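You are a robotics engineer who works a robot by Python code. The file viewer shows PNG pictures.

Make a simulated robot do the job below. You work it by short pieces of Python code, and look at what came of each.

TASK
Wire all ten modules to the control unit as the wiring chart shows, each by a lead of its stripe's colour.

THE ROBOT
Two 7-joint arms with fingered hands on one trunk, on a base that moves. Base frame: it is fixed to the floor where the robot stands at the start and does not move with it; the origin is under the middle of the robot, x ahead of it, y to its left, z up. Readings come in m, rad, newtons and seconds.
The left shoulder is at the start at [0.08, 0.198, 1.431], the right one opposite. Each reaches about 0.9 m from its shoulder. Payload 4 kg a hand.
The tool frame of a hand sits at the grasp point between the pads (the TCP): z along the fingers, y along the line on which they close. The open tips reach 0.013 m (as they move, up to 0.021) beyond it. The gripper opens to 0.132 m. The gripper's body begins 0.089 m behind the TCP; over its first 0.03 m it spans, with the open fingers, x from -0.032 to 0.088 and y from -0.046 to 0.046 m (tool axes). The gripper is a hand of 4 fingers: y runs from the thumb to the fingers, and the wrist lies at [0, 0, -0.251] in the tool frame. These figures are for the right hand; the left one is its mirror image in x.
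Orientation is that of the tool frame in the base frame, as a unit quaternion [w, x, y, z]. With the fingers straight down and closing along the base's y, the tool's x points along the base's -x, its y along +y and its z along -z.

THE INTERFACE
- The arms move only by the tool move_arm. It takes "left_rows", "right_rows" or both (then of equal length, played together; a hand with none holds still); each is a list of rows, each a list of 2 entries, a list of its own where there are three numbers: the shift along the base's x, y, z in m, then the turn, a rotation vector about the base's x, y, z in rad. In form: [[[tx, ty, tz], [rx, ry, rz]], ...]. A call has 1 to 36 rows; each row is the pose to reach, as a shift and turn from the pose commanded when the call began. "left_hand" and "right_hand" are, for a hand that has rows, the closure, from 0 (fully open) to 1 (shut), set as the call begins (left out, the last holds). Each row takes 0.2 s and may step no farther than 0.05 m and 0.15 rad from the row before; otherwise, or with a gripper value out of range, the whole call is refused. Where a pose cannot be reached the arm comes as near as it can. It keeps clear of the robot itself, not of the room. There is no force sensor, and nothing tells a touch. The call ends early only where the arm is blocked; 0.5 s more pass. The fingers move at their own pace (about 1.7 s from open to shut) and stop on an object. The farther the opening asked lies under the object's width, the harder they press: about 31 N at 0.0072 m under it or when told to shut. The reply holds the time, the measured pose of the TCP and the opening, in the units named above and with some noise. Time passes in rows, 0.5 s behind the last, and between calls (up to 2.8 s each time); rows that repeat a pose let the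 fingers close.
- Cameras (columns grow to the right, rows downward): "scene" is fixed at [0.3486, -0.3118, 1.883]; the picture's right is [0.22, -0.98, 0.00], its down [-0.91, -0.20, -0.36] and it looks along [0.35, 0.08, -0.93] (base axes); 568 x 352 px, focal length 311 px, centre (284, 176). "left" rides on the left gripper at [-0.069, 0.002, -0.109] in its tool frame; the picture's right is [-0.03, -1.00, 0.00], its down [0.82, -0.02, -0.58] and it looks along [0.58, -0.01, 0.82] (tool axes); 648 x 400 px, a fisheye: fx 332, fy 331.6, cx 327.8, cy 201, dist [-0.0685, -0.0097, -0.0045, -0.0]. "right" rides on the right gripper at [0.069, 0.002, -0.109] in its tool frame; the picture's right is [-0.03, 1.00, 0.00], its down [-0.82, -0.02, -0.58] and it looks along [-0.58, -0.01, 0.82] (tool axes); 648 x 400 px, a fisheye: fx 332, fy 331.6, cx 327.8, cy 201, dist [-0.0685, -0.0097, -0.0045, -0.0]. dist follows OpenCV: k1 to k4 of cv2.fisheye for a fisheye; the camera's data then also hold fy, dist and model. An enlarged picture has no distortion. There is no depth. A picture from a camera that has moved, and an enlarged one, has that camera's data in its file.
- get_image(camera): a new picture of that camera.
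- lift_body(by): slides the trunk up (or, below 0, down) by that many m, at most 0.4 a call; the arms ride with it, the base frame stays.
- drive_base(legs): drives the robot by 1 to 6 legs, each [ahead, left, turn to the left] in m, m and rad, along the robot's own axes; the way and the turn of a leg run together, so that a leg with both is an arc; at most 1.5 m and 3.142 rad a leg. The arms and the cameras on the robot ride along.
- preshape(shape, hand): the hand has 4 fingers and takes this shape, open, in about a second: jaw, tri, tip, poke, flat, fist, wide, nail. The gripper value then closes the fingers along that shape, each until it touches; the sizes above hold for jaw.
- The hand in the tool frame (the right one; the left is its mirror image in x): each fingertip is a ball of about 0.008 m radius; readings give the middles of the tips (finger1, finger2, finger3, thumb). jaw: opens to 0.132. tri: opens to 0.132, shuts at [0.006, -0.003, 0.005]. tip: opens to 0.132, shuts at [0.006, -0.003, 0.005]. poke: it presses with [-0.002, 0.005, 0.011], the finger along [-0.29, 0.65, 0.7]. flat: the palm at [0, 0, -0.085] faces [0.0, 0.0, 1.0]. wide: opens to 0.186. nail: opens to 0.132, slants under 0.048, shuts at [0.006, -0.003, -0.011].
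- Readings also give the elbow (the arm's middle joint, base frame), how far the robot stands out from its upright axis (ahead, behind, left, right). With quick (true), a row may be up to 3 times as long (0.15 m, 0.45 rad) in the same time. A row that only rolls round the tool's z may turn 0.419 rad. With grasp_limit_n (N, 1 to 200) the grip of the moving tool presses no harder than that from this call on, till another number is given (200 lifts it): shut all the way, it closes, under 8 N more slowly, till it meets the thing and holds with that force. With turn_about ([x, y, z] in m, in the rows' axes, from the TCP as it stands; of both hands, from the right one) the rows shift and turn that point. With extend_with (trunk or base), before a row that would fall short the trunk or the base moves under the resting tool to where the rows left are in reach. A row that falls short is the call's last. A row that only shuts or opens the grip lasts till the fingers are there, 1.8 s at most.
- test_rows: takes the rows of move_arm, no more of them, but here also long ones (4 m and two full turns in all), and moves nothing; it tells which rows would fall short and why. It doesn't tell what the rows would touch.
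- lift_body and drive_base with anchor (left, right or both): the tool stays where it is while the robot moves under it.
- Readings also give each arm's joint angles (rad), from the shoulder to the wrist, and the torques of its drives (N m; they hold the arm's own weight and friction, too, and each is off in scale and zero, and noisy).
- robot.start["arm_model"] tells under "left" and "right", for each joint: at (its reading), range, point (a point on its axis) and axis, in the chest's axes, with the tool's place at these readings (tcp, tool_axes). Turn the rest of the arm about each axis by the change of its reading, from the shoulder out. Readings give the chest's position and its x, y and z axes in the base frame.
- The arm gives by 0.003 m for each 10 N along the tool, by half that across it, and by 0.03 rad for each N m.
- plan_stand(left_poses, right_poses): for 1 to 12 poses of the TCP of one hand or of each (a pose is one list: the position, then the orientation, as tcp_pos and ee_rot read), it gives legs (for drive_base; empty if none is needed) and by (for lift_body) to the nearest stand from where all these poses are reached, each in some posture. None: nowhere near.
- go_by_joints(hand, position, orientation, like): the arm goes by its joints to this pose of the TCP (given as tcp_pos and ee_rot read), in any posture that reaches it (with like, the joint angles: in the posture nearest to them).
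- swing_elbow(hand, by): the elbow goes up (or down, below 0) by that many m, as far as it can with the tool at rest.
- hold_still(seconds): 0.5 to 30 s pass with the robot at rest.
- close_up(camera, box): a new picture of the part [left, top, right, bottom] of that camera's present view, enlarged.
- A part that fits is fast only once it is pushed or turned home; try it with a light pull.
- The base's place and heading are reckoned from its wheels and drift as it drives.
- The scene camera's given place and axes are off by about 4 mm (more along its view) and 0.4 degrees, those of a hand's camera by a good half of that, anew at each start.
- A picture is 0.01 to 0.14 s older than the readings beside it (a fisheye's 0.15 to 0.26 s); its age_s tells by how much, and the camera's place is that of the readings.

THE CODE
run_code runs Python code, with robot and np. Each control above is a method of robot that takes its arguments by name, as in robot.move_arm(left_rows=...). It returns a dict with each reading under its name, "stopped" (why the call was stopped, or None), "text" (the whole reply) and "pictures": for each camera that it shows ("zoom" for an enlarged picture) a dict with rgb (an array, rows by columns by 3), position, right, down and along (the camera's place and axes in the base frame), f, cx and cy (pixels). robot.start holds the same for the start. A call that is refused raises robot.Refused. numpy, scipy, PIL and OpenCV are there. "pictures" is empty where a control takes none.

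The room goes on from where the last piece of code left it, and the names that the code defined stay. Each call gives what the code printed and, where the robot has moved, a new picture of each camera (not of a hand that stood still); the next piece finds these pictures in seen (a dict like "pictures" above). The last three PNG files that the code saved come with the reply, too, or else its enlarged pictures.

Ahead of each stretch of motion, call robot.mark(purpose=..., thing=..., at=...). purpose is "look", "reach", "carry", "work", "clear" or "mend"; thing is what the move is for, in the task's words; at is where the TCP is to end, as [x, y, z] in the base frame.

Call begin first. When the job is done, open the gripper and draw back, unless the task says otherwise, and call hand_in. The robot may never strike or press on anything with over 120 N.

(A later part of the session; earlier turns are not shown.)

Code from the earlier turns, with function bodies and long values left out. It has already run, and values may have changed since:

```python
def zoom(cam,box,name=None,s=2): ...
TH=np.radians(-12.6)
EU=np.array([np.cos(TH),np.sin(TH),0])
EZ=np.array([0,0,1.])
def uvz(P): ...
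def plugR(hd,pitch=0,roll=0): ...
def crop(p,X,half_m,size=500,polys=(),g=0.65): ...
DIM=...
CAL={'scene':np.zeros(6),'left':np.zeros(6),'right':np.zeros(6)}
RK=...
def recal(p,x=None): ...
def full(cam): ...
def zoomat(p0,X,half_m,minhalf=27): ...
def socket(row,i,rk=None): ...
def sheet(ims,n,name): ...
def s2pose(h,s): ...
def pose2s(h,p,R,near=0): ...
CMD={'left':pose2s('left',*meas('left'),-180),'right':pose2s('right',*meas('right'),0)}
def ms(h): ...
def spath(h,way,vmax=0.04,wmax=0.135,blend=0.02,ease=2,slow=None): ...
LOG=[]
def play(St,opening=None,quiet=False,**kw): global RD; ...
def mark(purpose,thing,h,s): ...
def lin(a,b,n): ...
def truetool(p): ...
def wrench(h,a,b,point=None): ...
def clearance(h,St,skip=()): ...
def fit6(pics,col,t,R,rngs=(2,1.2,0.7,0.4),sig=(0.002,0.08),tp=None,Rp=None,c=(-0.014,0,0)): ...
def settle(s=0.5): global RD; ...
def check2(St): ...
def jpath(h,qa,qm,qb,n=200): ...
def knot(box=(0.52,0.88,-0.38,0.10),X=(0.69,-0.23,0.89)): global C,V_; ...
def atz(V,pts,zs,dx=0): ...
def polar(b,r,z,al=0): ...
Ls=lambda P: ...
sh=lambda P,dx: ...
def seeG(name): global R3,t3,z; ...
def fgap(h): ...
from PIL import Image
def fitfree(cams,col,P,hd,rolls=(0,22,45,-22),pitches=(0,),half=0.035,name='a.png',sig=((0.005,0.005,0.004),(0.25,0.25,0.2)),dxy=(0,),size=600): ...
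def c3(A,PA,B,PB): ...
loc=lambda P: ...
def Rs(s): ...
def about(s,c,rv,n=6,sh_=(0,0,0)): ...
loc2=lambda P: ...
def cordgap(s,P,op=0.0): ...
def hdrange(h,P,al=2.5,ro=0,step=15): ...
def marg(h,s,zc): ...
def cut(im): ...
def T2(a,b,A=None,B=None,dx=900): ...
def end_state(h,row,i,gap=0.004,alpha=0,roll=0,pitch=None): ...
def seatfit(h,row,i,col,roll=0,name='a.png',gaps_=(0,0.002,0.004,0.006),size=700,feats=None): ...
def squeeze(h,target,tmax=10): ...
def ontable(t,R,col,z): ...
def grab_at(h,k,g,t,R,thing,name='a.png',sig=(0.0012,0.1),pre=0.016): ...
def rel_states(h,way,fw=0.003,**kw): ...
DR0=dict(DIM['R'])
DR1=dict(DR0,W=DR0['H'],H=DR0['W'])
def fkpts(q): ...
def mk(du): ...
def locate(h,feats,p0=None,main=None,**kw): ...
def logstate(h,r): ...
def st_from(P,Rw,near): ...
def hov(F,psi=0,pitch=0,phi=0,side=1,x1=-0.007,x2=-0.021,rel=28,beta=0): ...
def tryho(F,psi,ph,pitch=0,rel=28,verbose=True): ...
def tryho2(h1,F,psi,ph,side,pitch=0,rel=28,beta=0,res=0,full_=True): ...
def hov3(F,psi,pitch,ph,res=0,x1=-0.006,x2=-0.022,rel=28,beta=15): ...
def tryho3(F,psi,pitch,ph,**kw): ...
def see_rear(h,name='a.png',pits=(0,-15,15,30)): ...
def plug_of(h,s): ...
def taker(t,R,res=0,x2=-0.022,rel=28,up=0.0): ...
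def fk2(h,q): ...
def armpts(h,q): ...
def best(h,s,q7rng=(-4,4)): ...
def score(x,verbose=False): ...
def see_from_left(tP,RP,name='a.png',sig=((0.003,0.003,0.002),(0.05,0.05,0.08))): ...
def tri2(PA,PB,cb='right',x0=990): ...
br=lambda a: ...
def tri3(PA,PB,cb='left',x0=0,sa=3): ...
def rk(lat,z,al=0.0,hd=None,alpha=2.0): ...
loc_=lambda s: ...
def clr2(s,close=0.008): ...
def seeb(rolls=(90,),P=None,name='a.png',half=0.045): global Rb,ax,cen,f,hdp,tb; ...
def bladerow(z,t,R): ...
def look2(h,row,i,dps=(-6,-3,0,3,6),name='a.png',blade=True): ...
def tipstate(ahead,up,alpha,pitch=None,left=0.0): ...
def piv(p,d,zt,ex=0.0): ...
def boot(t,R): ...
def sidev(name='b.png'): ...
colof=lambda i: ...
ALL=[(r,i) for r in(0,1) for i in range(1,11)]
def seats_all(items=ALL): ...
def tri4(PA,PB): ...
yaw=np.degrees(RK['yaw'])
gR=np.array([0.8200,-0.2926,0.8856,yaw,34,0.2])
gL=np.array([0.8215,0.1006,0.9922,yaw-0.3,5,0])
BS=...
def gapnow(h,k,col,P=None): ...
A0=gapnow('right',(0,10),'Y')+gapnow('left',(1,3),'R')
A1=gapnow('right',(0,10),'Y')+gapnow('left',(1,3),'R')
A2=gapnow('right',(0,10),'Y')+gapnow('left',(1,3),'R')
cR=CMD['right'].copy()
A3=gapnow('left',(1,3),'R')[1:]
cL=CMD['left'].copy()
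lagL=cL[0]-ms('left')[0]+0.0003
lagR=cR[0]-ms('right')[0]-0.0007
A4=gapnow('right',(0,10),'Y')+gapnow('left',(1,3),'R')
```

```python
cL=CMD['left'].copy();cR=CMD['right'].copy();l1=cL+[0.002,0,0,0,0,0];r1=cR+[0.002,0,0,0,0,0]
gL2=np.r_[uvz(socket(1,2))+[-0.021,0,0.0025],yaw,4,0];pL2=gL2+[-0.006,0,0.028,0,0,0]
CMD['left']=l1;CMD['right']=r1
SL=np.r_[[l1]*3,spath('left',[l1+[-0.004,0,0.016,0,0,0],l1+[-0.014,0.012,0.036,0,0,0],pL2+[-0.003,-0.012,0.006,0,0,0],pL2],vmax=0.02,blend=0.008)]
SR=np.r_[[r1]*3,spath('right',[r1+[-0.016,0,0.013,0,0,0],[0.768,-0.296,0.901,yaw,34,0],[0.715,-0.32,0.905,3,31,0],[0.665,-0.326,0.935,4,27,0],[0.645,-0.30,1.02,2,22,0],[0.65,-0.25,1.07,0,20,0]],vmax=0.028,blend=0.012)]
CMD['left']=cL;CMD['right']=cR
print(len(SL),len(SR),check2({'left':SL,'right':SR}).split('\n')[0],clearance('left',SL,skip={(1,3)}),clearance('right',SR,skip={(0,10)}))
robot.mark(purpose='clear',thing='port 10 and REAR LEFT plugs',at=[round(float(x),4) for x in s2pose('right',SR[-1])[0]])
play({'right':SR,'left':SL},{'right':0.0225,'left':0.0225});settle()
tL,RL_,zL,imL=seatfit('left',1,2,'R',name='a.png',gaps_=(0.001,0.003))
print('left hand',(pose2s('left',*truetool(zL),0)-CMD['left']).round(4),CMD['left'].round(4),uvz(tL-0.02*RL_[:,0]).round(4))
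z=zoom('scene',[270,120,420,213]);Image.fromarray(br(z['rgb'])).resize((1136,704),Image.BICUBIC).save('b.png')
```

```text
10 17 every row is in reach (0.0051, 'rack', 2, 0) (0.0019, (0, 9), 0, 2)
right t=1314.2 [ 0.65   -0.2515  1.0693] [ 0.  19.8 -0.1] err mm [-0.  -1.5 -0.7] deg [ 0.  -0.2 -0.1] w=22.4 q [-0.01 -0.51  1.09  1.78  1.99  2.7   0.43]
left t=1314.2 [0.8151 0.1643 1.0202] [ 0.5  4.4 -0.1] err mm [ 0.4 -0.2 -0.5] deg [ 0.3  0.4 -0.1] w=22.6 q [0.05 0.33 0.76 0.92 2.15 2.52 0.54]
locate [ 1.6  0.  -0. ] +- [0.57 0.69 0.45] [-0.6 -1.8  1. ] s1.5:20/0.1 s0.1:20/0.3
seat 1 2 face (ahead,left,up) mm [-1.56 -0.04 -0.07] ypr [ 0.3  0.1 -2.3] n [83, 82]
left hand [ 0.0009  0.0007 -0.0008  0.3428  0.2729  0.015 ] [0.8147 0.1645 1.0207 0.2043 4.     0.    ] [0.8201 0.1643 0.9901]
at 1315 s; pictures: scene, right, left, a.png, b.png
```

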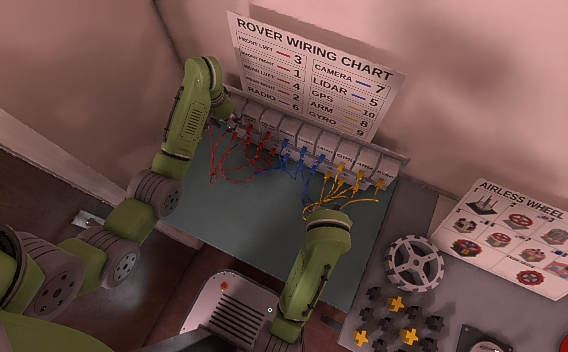

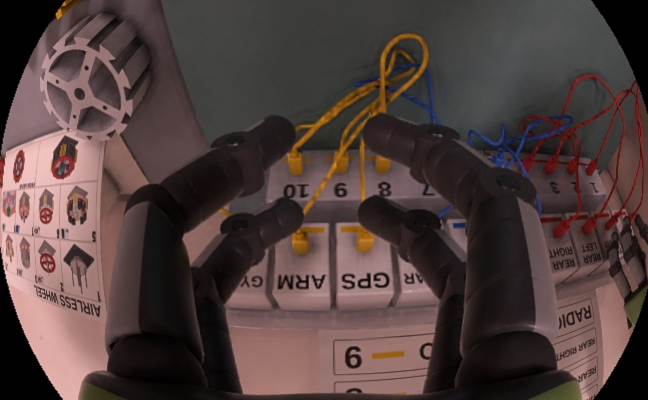

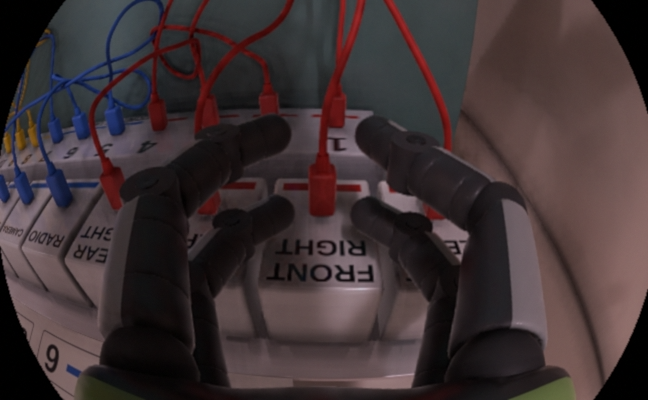

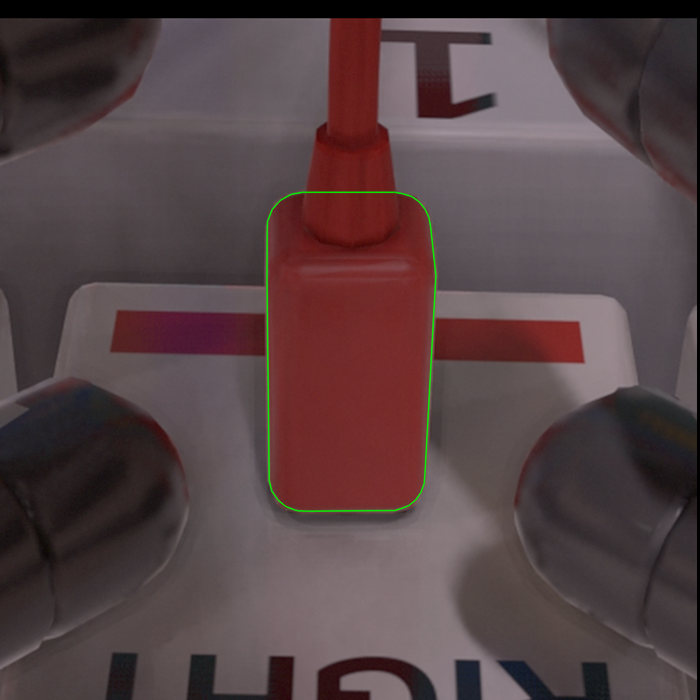

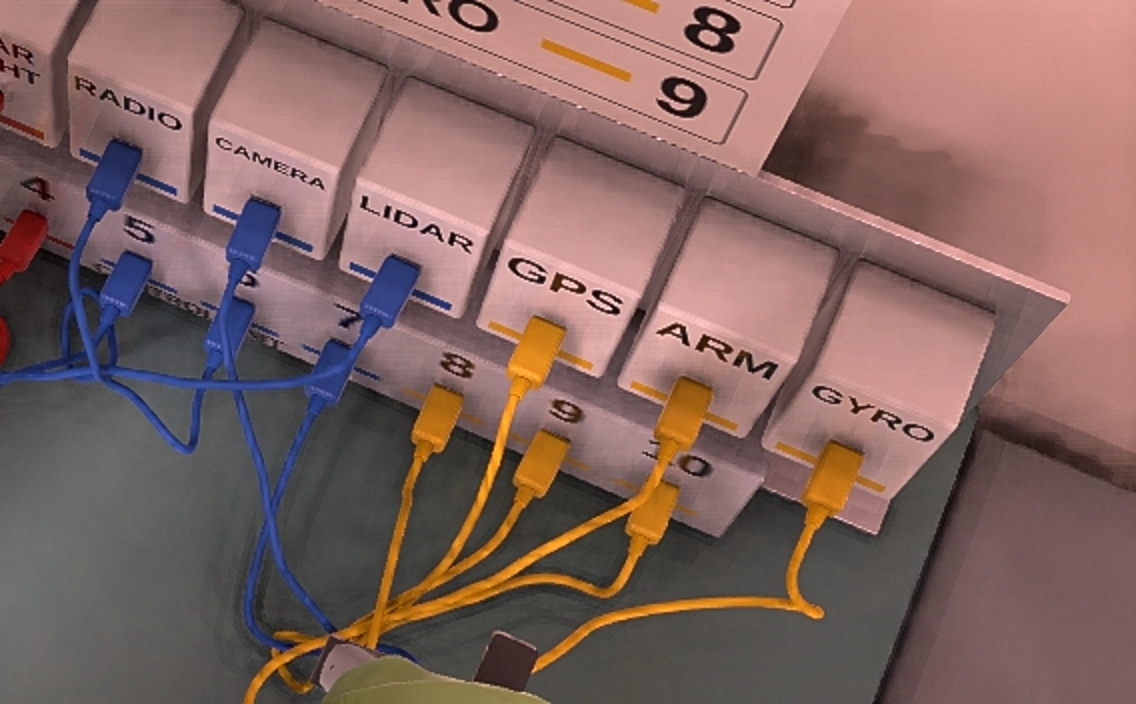

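```python
gL2=np.array([0.8200,0.1638,0.9925,0.2,4.5,-0.5])
SL=np.array(lin(CMD['left'],gL2+[0,0,0.008,0,0,0],3)+lin(gL2+[0,0,0.008,0,0,0],gL2,2))
mark('mend','FRONT RIGHT plug, not quite home','left',gL2)
b=LOG[-1];play({'left':SL});F=wrench('left',b,LOG[-1])[0].round(1);print(F)
if np.abs(F).max()<6:
    BS=LOG[-1];play({'left':[gL2]*3},{'left':0.0},quiet=True);print(fgap('left'))
    if fgap('left')[0]>24: settle(1.5);print(fgap('left'))
    B0=gapnow('left',(1,2),'R')[1:]
    mark('work','press FRONT RIGHT plug home','left',gL2+[0.001,0,0,0,0,0])
    play({'left':lin(gL2,gL2+[0.0085,0,0.0004,0,0,0],4)});print(fgap('left'),wrench('left',BS,LOG[-1])[0].round(1))
    B1=gapnow('left',(1,2),'R')[1:]
    sheet(B0+B1,2,'a.png')
```

```text
left t=1316.3 [0.821  0.1629 0.9917] [ 0.4  4.2 -0.6] err mm [ 1.  -0.9 -0.8] deg [ 0.2 -0.3 -0.1] w=22.6 q [0.05 0.36 0.65 0.95 2.24 2.4  0.62]
[-0.5  0.1  0.3]
(np.float64(22.0), np.float64(8.3))
(1, 2) scene gap 2.38 n 16
left t=1319.7 [0.8226 0.1641 0.9911] [ 0.7  3.9 -0.7] err mm [-5.9  0.3 -1.8] deg [ 0.5 -0.6 -0.2] w=0.0 q [0.05 0.4  0.62 0.92 2.26 2.39 0.64]
(np.float64(22.0), np.float64(8.3)) [16.4 -0.9  0.9]
(1, 2) scene gap 0.84 n 16
at 1320 s; pictures: scene, left, a.png
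```

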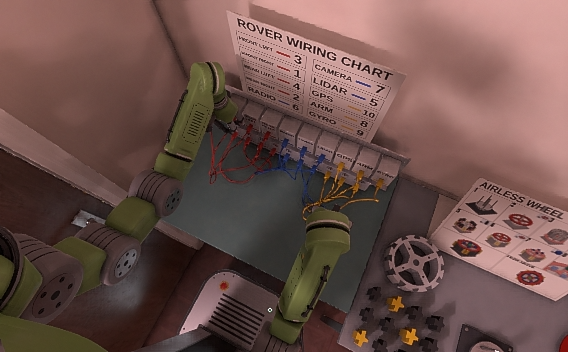

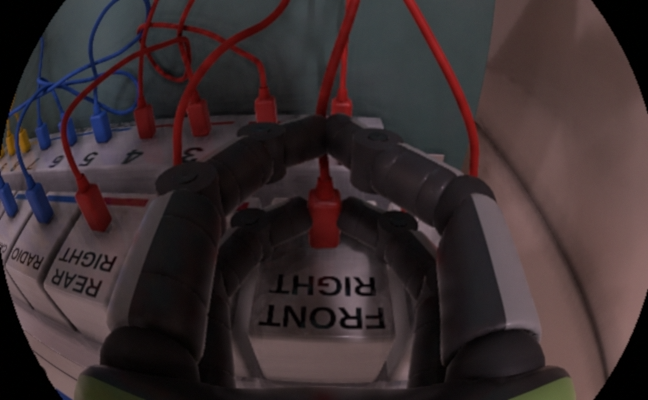

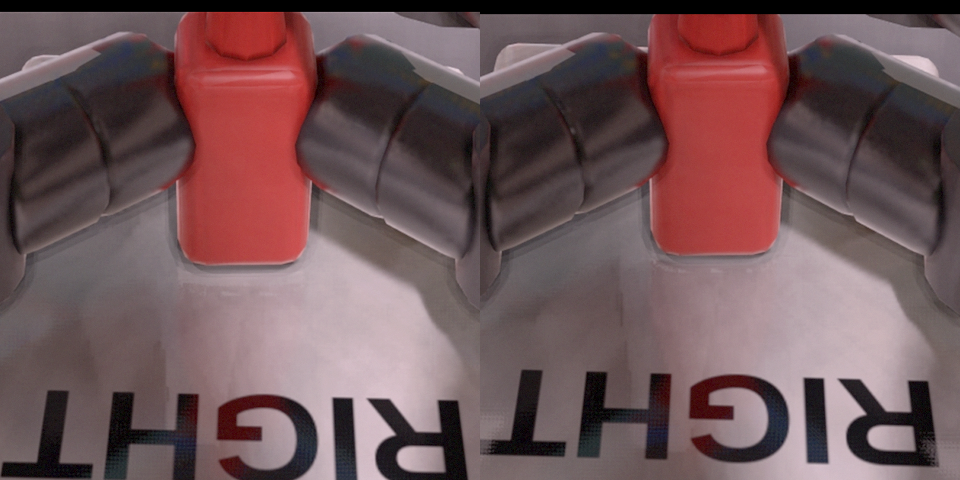

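```python
cL=CMD['left'].copy()
play({'left':lin(cL,cL+[-0.0083,0,-0.0005,0,0,0],3)});print(wrench('left',BS,LOG[-1])[0].round(1))
B2=gapnow('left',(1,2),'R')[1:];sheet(B0+B1+B2,3,'a.png')
cL=CMD['left'].copy();l1=cL+[0.0018,0,0,0,0,0];CMD['left']=l1
SA=np.r_[[l1]*3,spath('left',[l1+[-0.003,0,0.014,0,0,0],l1+[-0.022,-0.004,0.048,0,3,0]],blend=0.012,vmax=0.03)];CMD['left']=SA[-1]
SB=spath('left',[[0.74,0.13,1.07,0,13,0],[0.65,0.08,1.075,0,20,0]],vmax=0.035);CMD['left']=cL
print(clearance('left',np.r_[SA,SB],skip={(1,2)}),check2({'left':np.r_[SA,SB]}).split('\n')[0])
mark('clear','FRONT RIGHT plug','left',SB[-1])
if play({'left':SA},{'left':0.0235},quiet=True):
    play({'left':SB,'right':[CMD['right']]},{'right':0.132,'left':0.132})
settle(1.0)
G1=seats_all()
z=zoom('scene',[190,85,420,228]);Image.fromarray(br(z['rgb'])).resize((1704,1056),Image.BICUBIC).save('b.png')
```

```text
left t=1320.7 [0.8222 0.1629 0.9908] [ 0.5  4.2 -0.7] err mm [ 2.  -0.9 -1.6] deg [ 0.3 -0.3 -0.2] w=0.0 q [0.05 0.37 0.64 0.95 2.24 2.4  0.63]
[-1.4 -1.4  3.6]
(1, 2) scene gap 1.12 n 16
(0.0117, 'rack', 0, 12) every row is in reach
left t=1325.0 [0.6511 0.0776 1.0759] [ 0.2 19.9 -0.1] err mm [ 1.1 -2.4  0.9] deg [ 0.2 -0.1 -0.1] w=132.0 q [-0.22 -0.51  1.14  1.73  1.91  2.7   0.59]
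right t=1325.0 [ 0.6488 -0.251   1.071 ] [-0.1 19.8 -0.1] err mm [-1.2 -1.   1. ] deg [-0.1 -0.2 -0.1] w=131.8 q [-0.01 -0.5   1.09  1.78  1.99  2.7   0.43]
(0, 1)  | s gap 1.04 z -0.00 p -0.1 n 92 | l gap 0.75 z -0.01 p -0.4 n 82 | s+l gap 0.99 z 0.10 p -0.8 n 175
(0, 2)  | s gap 1.52 z -0.03 p 0.3 n 92 | l gap 1.48 z -0.03 p 0.3 n 79 | s+l gap 1.48 z -0.05 p 0.4 n 173
(0, 3)  | s gap 1.21 z -0.02 p 0.2 n 78 | l gap 1.00 z 0.03 p -1.5 n 84 | s+l gap 0.97 z 0.01 p -1.4 n 163
(0, 4)  | s gap 1.40 z 0.02 p -0.5 n 90 | l gap 1.25 z 0.04 p -2.0 n 80 | s+l gap 1.27 z 0.05 p -1.7 n 170
(0, 5)  | s gap 0.95 z 0.00 p -0.1 n 71 | l gap 0.74 z 0.01 p -0.6 n 82 | s+l gap 0.93 z 0.10 p -0.8 n 152
(0, 6)  | s gap 0.75 z -0.01 p 0.1 n 80 | r gap 0.73 z -0.00 p -0.3 n 72 | s+r gap 0.74 z -0.01 p -0.3 n 139
(0, 7)  | s gap 1.28 z -0.01 p -0.1 n 75 | r gap 1.21 z -0.03 p -0.0 n 84 | s+r gap 1.25 z -0.02 p -0.1 n 147
(0, 8)  | s gap 1.29 z -0.00 p -0.1 n 93 | r gap 1.30 z 0.12 p -3.3 n 78 | s+r gap 1.50 z 0.21 p -3.5 n 169
(0, 9)  | s gap 1.13 z -0.01 p -0.0 n 90 | r gap 1.41 z -0.04 p 0.0 n 70 | s+r gap 1.17 z -0.16 p 0.4 n 158
(0, 10)  | s gap 0.83 z -0.01 p -0.1 n 76 | r gap 0.93 z -0.05 p 0.7 n 84 | s+r gap 0.84 z -0.11 p 0.8 n 159
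(1, 1)  | s gap 1.01 z 0.00 p -0.2 n 86 | l gap 0.53 z 0.01 p -1.6 n 81 | s+l gap 1.10 z 0.21 p -2.0 n 170
(1, 2)  | s gap 0.58 z 0.01 p -0.2 n 83 | l gap 0.54 z 0.09 p -2.1 n 88 | s+l gap 0.77 z 0.16 p -2.4 n 174
(1, 3)  | s gap 0.81 z -0.02 p 0.0 n 79 | l gap 0.45 z -0.05 p -0.0 n 72 | s+l gap 0.83 z 0.08 p -0.4 n 138
(1, 4)  | s gap 1.03 z -0.01 p -0.1 n 56 | l gap 1.05 z 0.13 p -2.9 n 79 | s+l gap 1.35 z 0.25 p -3.1 n 128
(1, 5)  | s gap 0.86 z 0.00 p -0.2 n 72 | l gap 0.95 z -0.01 p -0.9 n 87 | s+l gap 0.85 z -0.05 p -0.8 n 149
(1, 6)  | s gap 1.42 z -0.00 p -0.2 n 74 | r gap 1.47 z -0.05 p 0.2 n 45 | s+r gap 1.47 z -0.06 p -0.1 n 109
(1, 7)  | s gap 1.24 z -0.01 p 0.0 n 77 | r gap 1.32 z 0.01 p -0.9 n 87 | s+r gap 1.40 z 0.03 p -1.0 n 147
(1, 8)  | s gap 0.99 z -0.00 p -0.1 n 78 | r gap 1.31 z 0.09 p -3.3 n 86 | s+r gap 1.29 z 0.08 p -3.3 n 172
(1, 9)  | s gap 0.43 z -0.01 p -0.1 n 80 | r gap 0.62 z 0.01 p -2.1 n 87 | s+r gap 0.63 z 0.02 p -2.1 n 169
(1, 10)  | s gap 1.21 z -0.02 p 0.0 n 80 | r gap 1.48 z -0.02 p -0.9 n 88 | s+r gap 1.32 z -0.08 p -0.9 n 146
at 1326 s; pictures: scene, right, left, a.png, b.png
```

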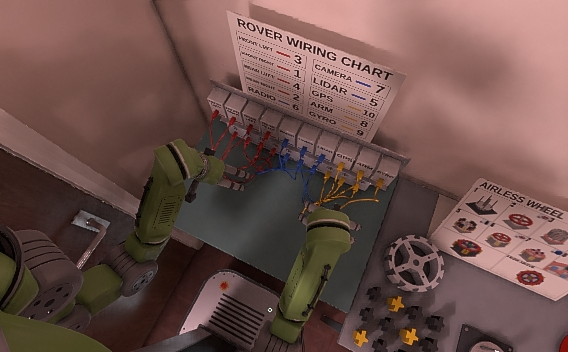

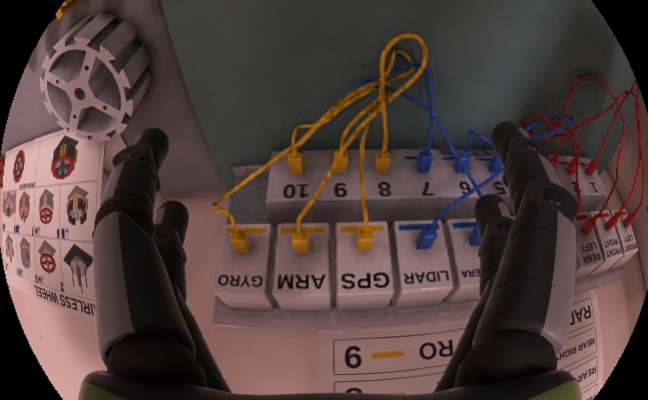

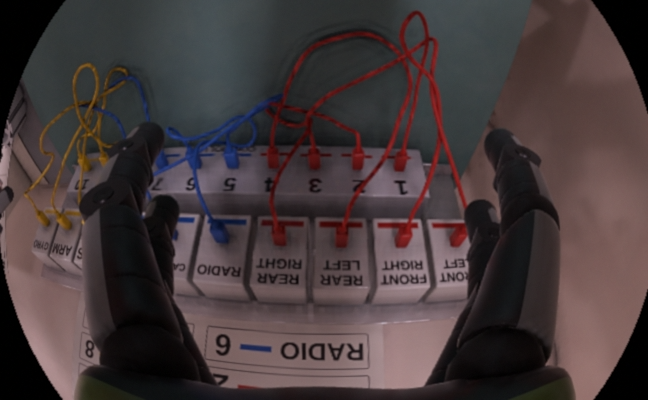

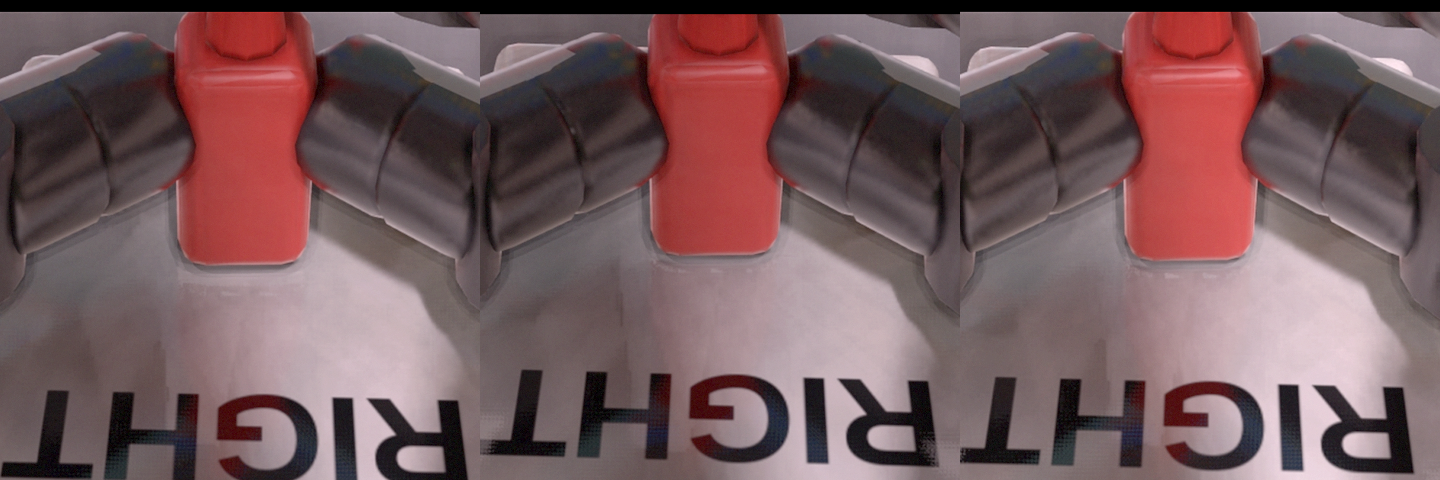

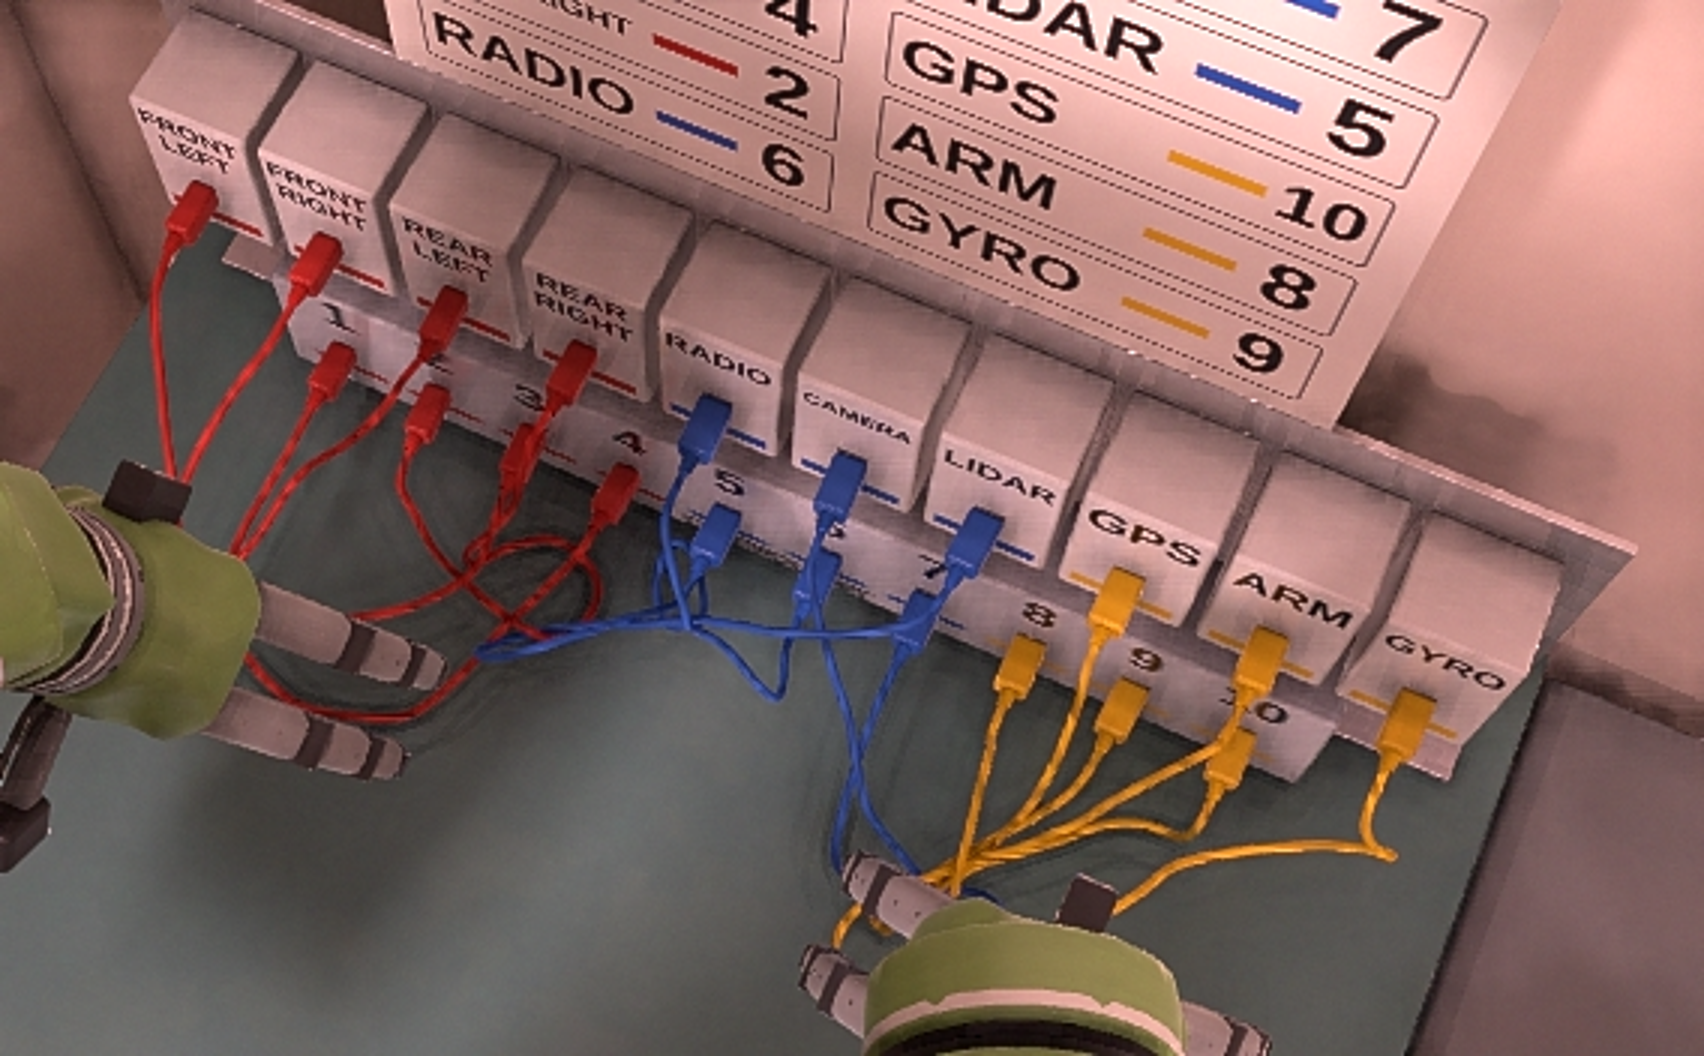

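```python
def zz(c,box,w=990):
    z=zoom(c,box);im=Image.fromarray(br(z['rgb'])).rotate(180 if c!='scene' else 0);return im.resize((w,int(w*im.size[1]/im.size[0])),Image.BICUBIC)
zz('left',[235,0,495,260],1300).save('a.png')
sheet([zz('right',[200,20,450,270]),zz('left',[120,60,310,250])],2,'b.png')
s0=robot.start['pictures']['scene']['rgb'];s1=full('scene')['rgb']
sheet([Image.fromarray(br(s)).resize((994,616),Image.BICUBIC) for s in(s0,s1)],2,'c.png')
```

```text
at 1326 s; pictures: a.png, b.png, c.png
```

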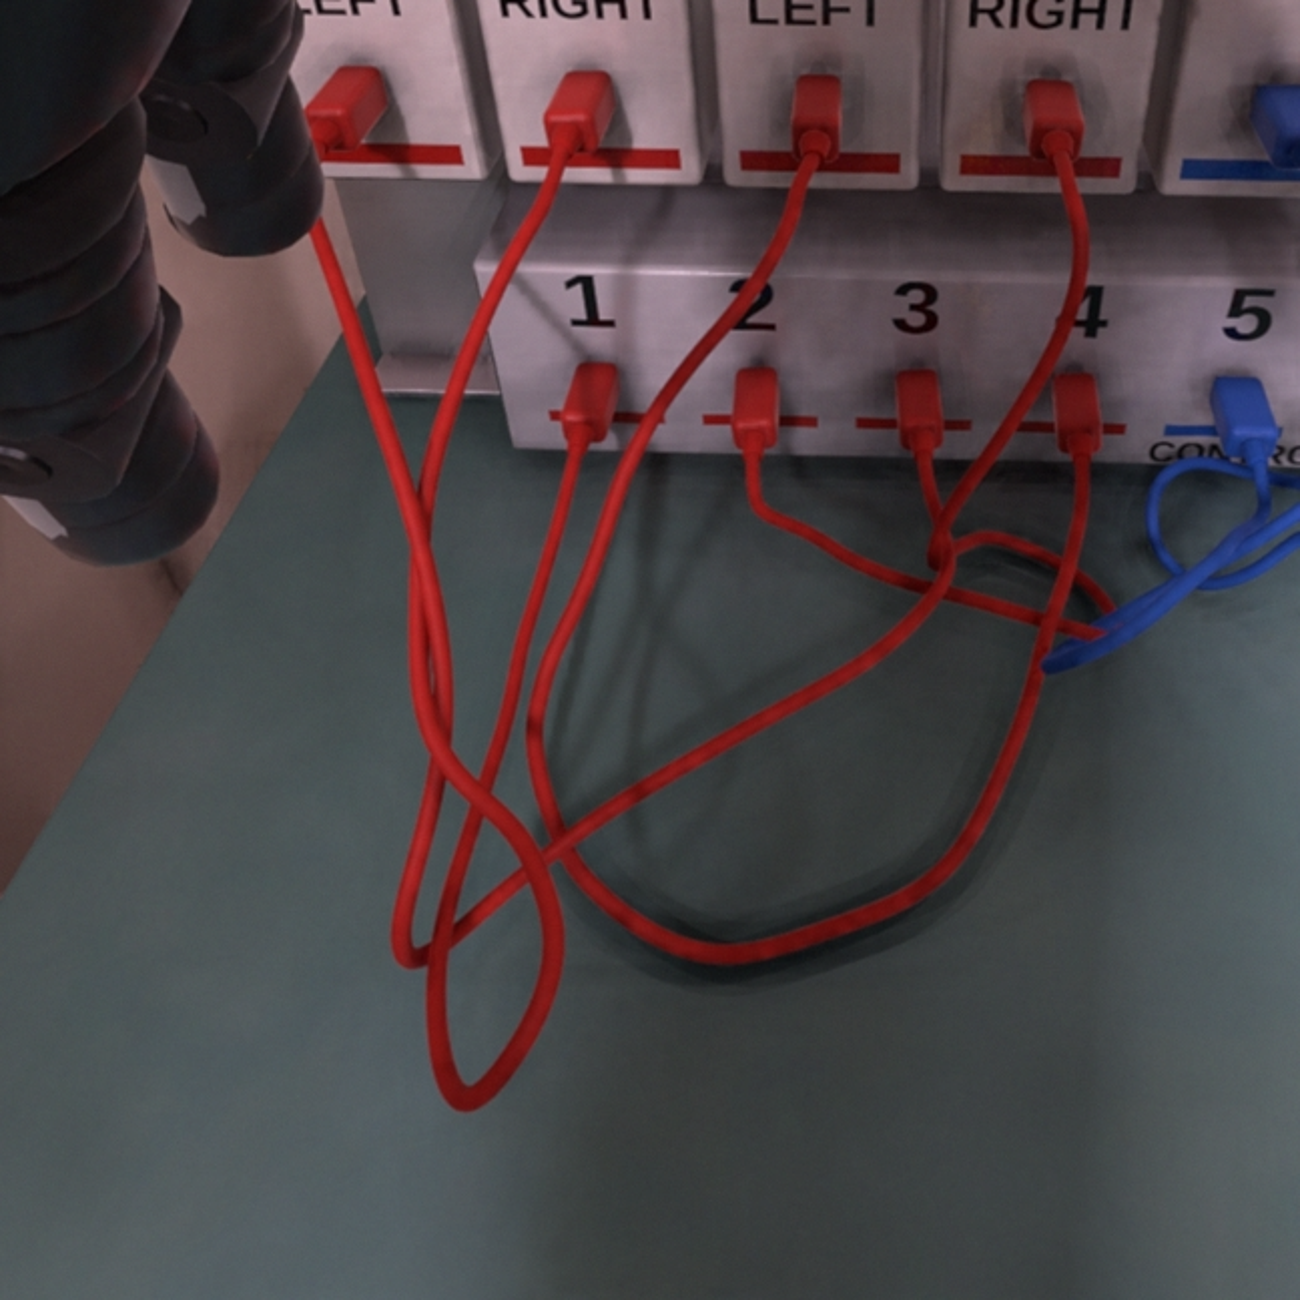

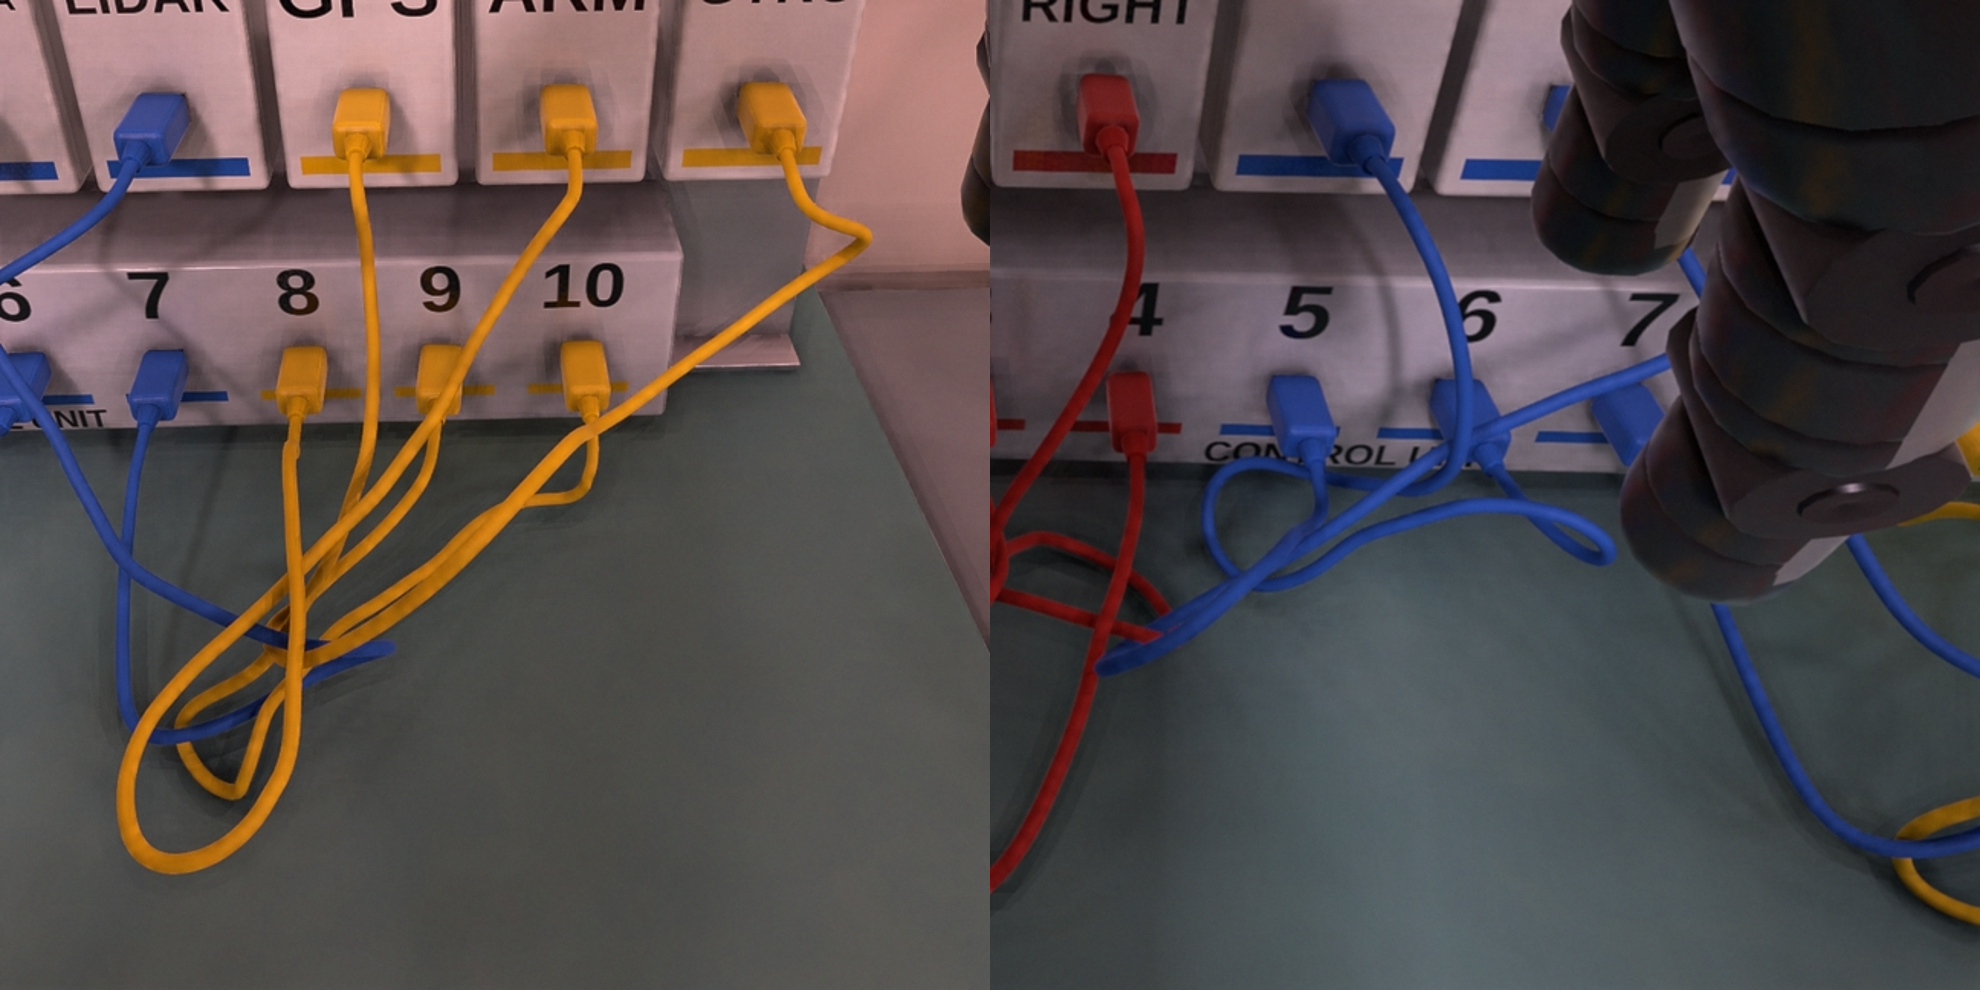

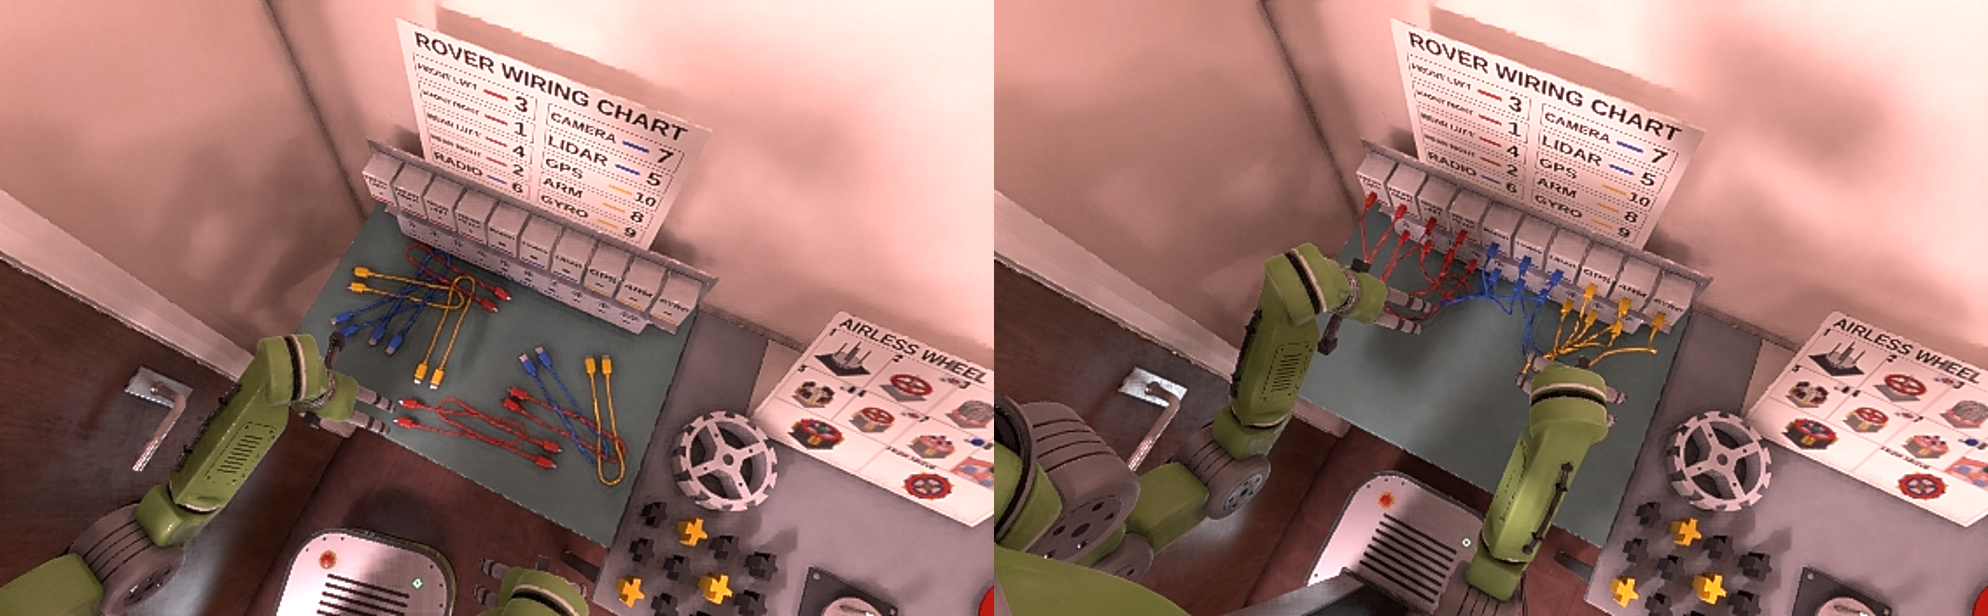

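Request:
hand_in()

```text
Handed in.
```

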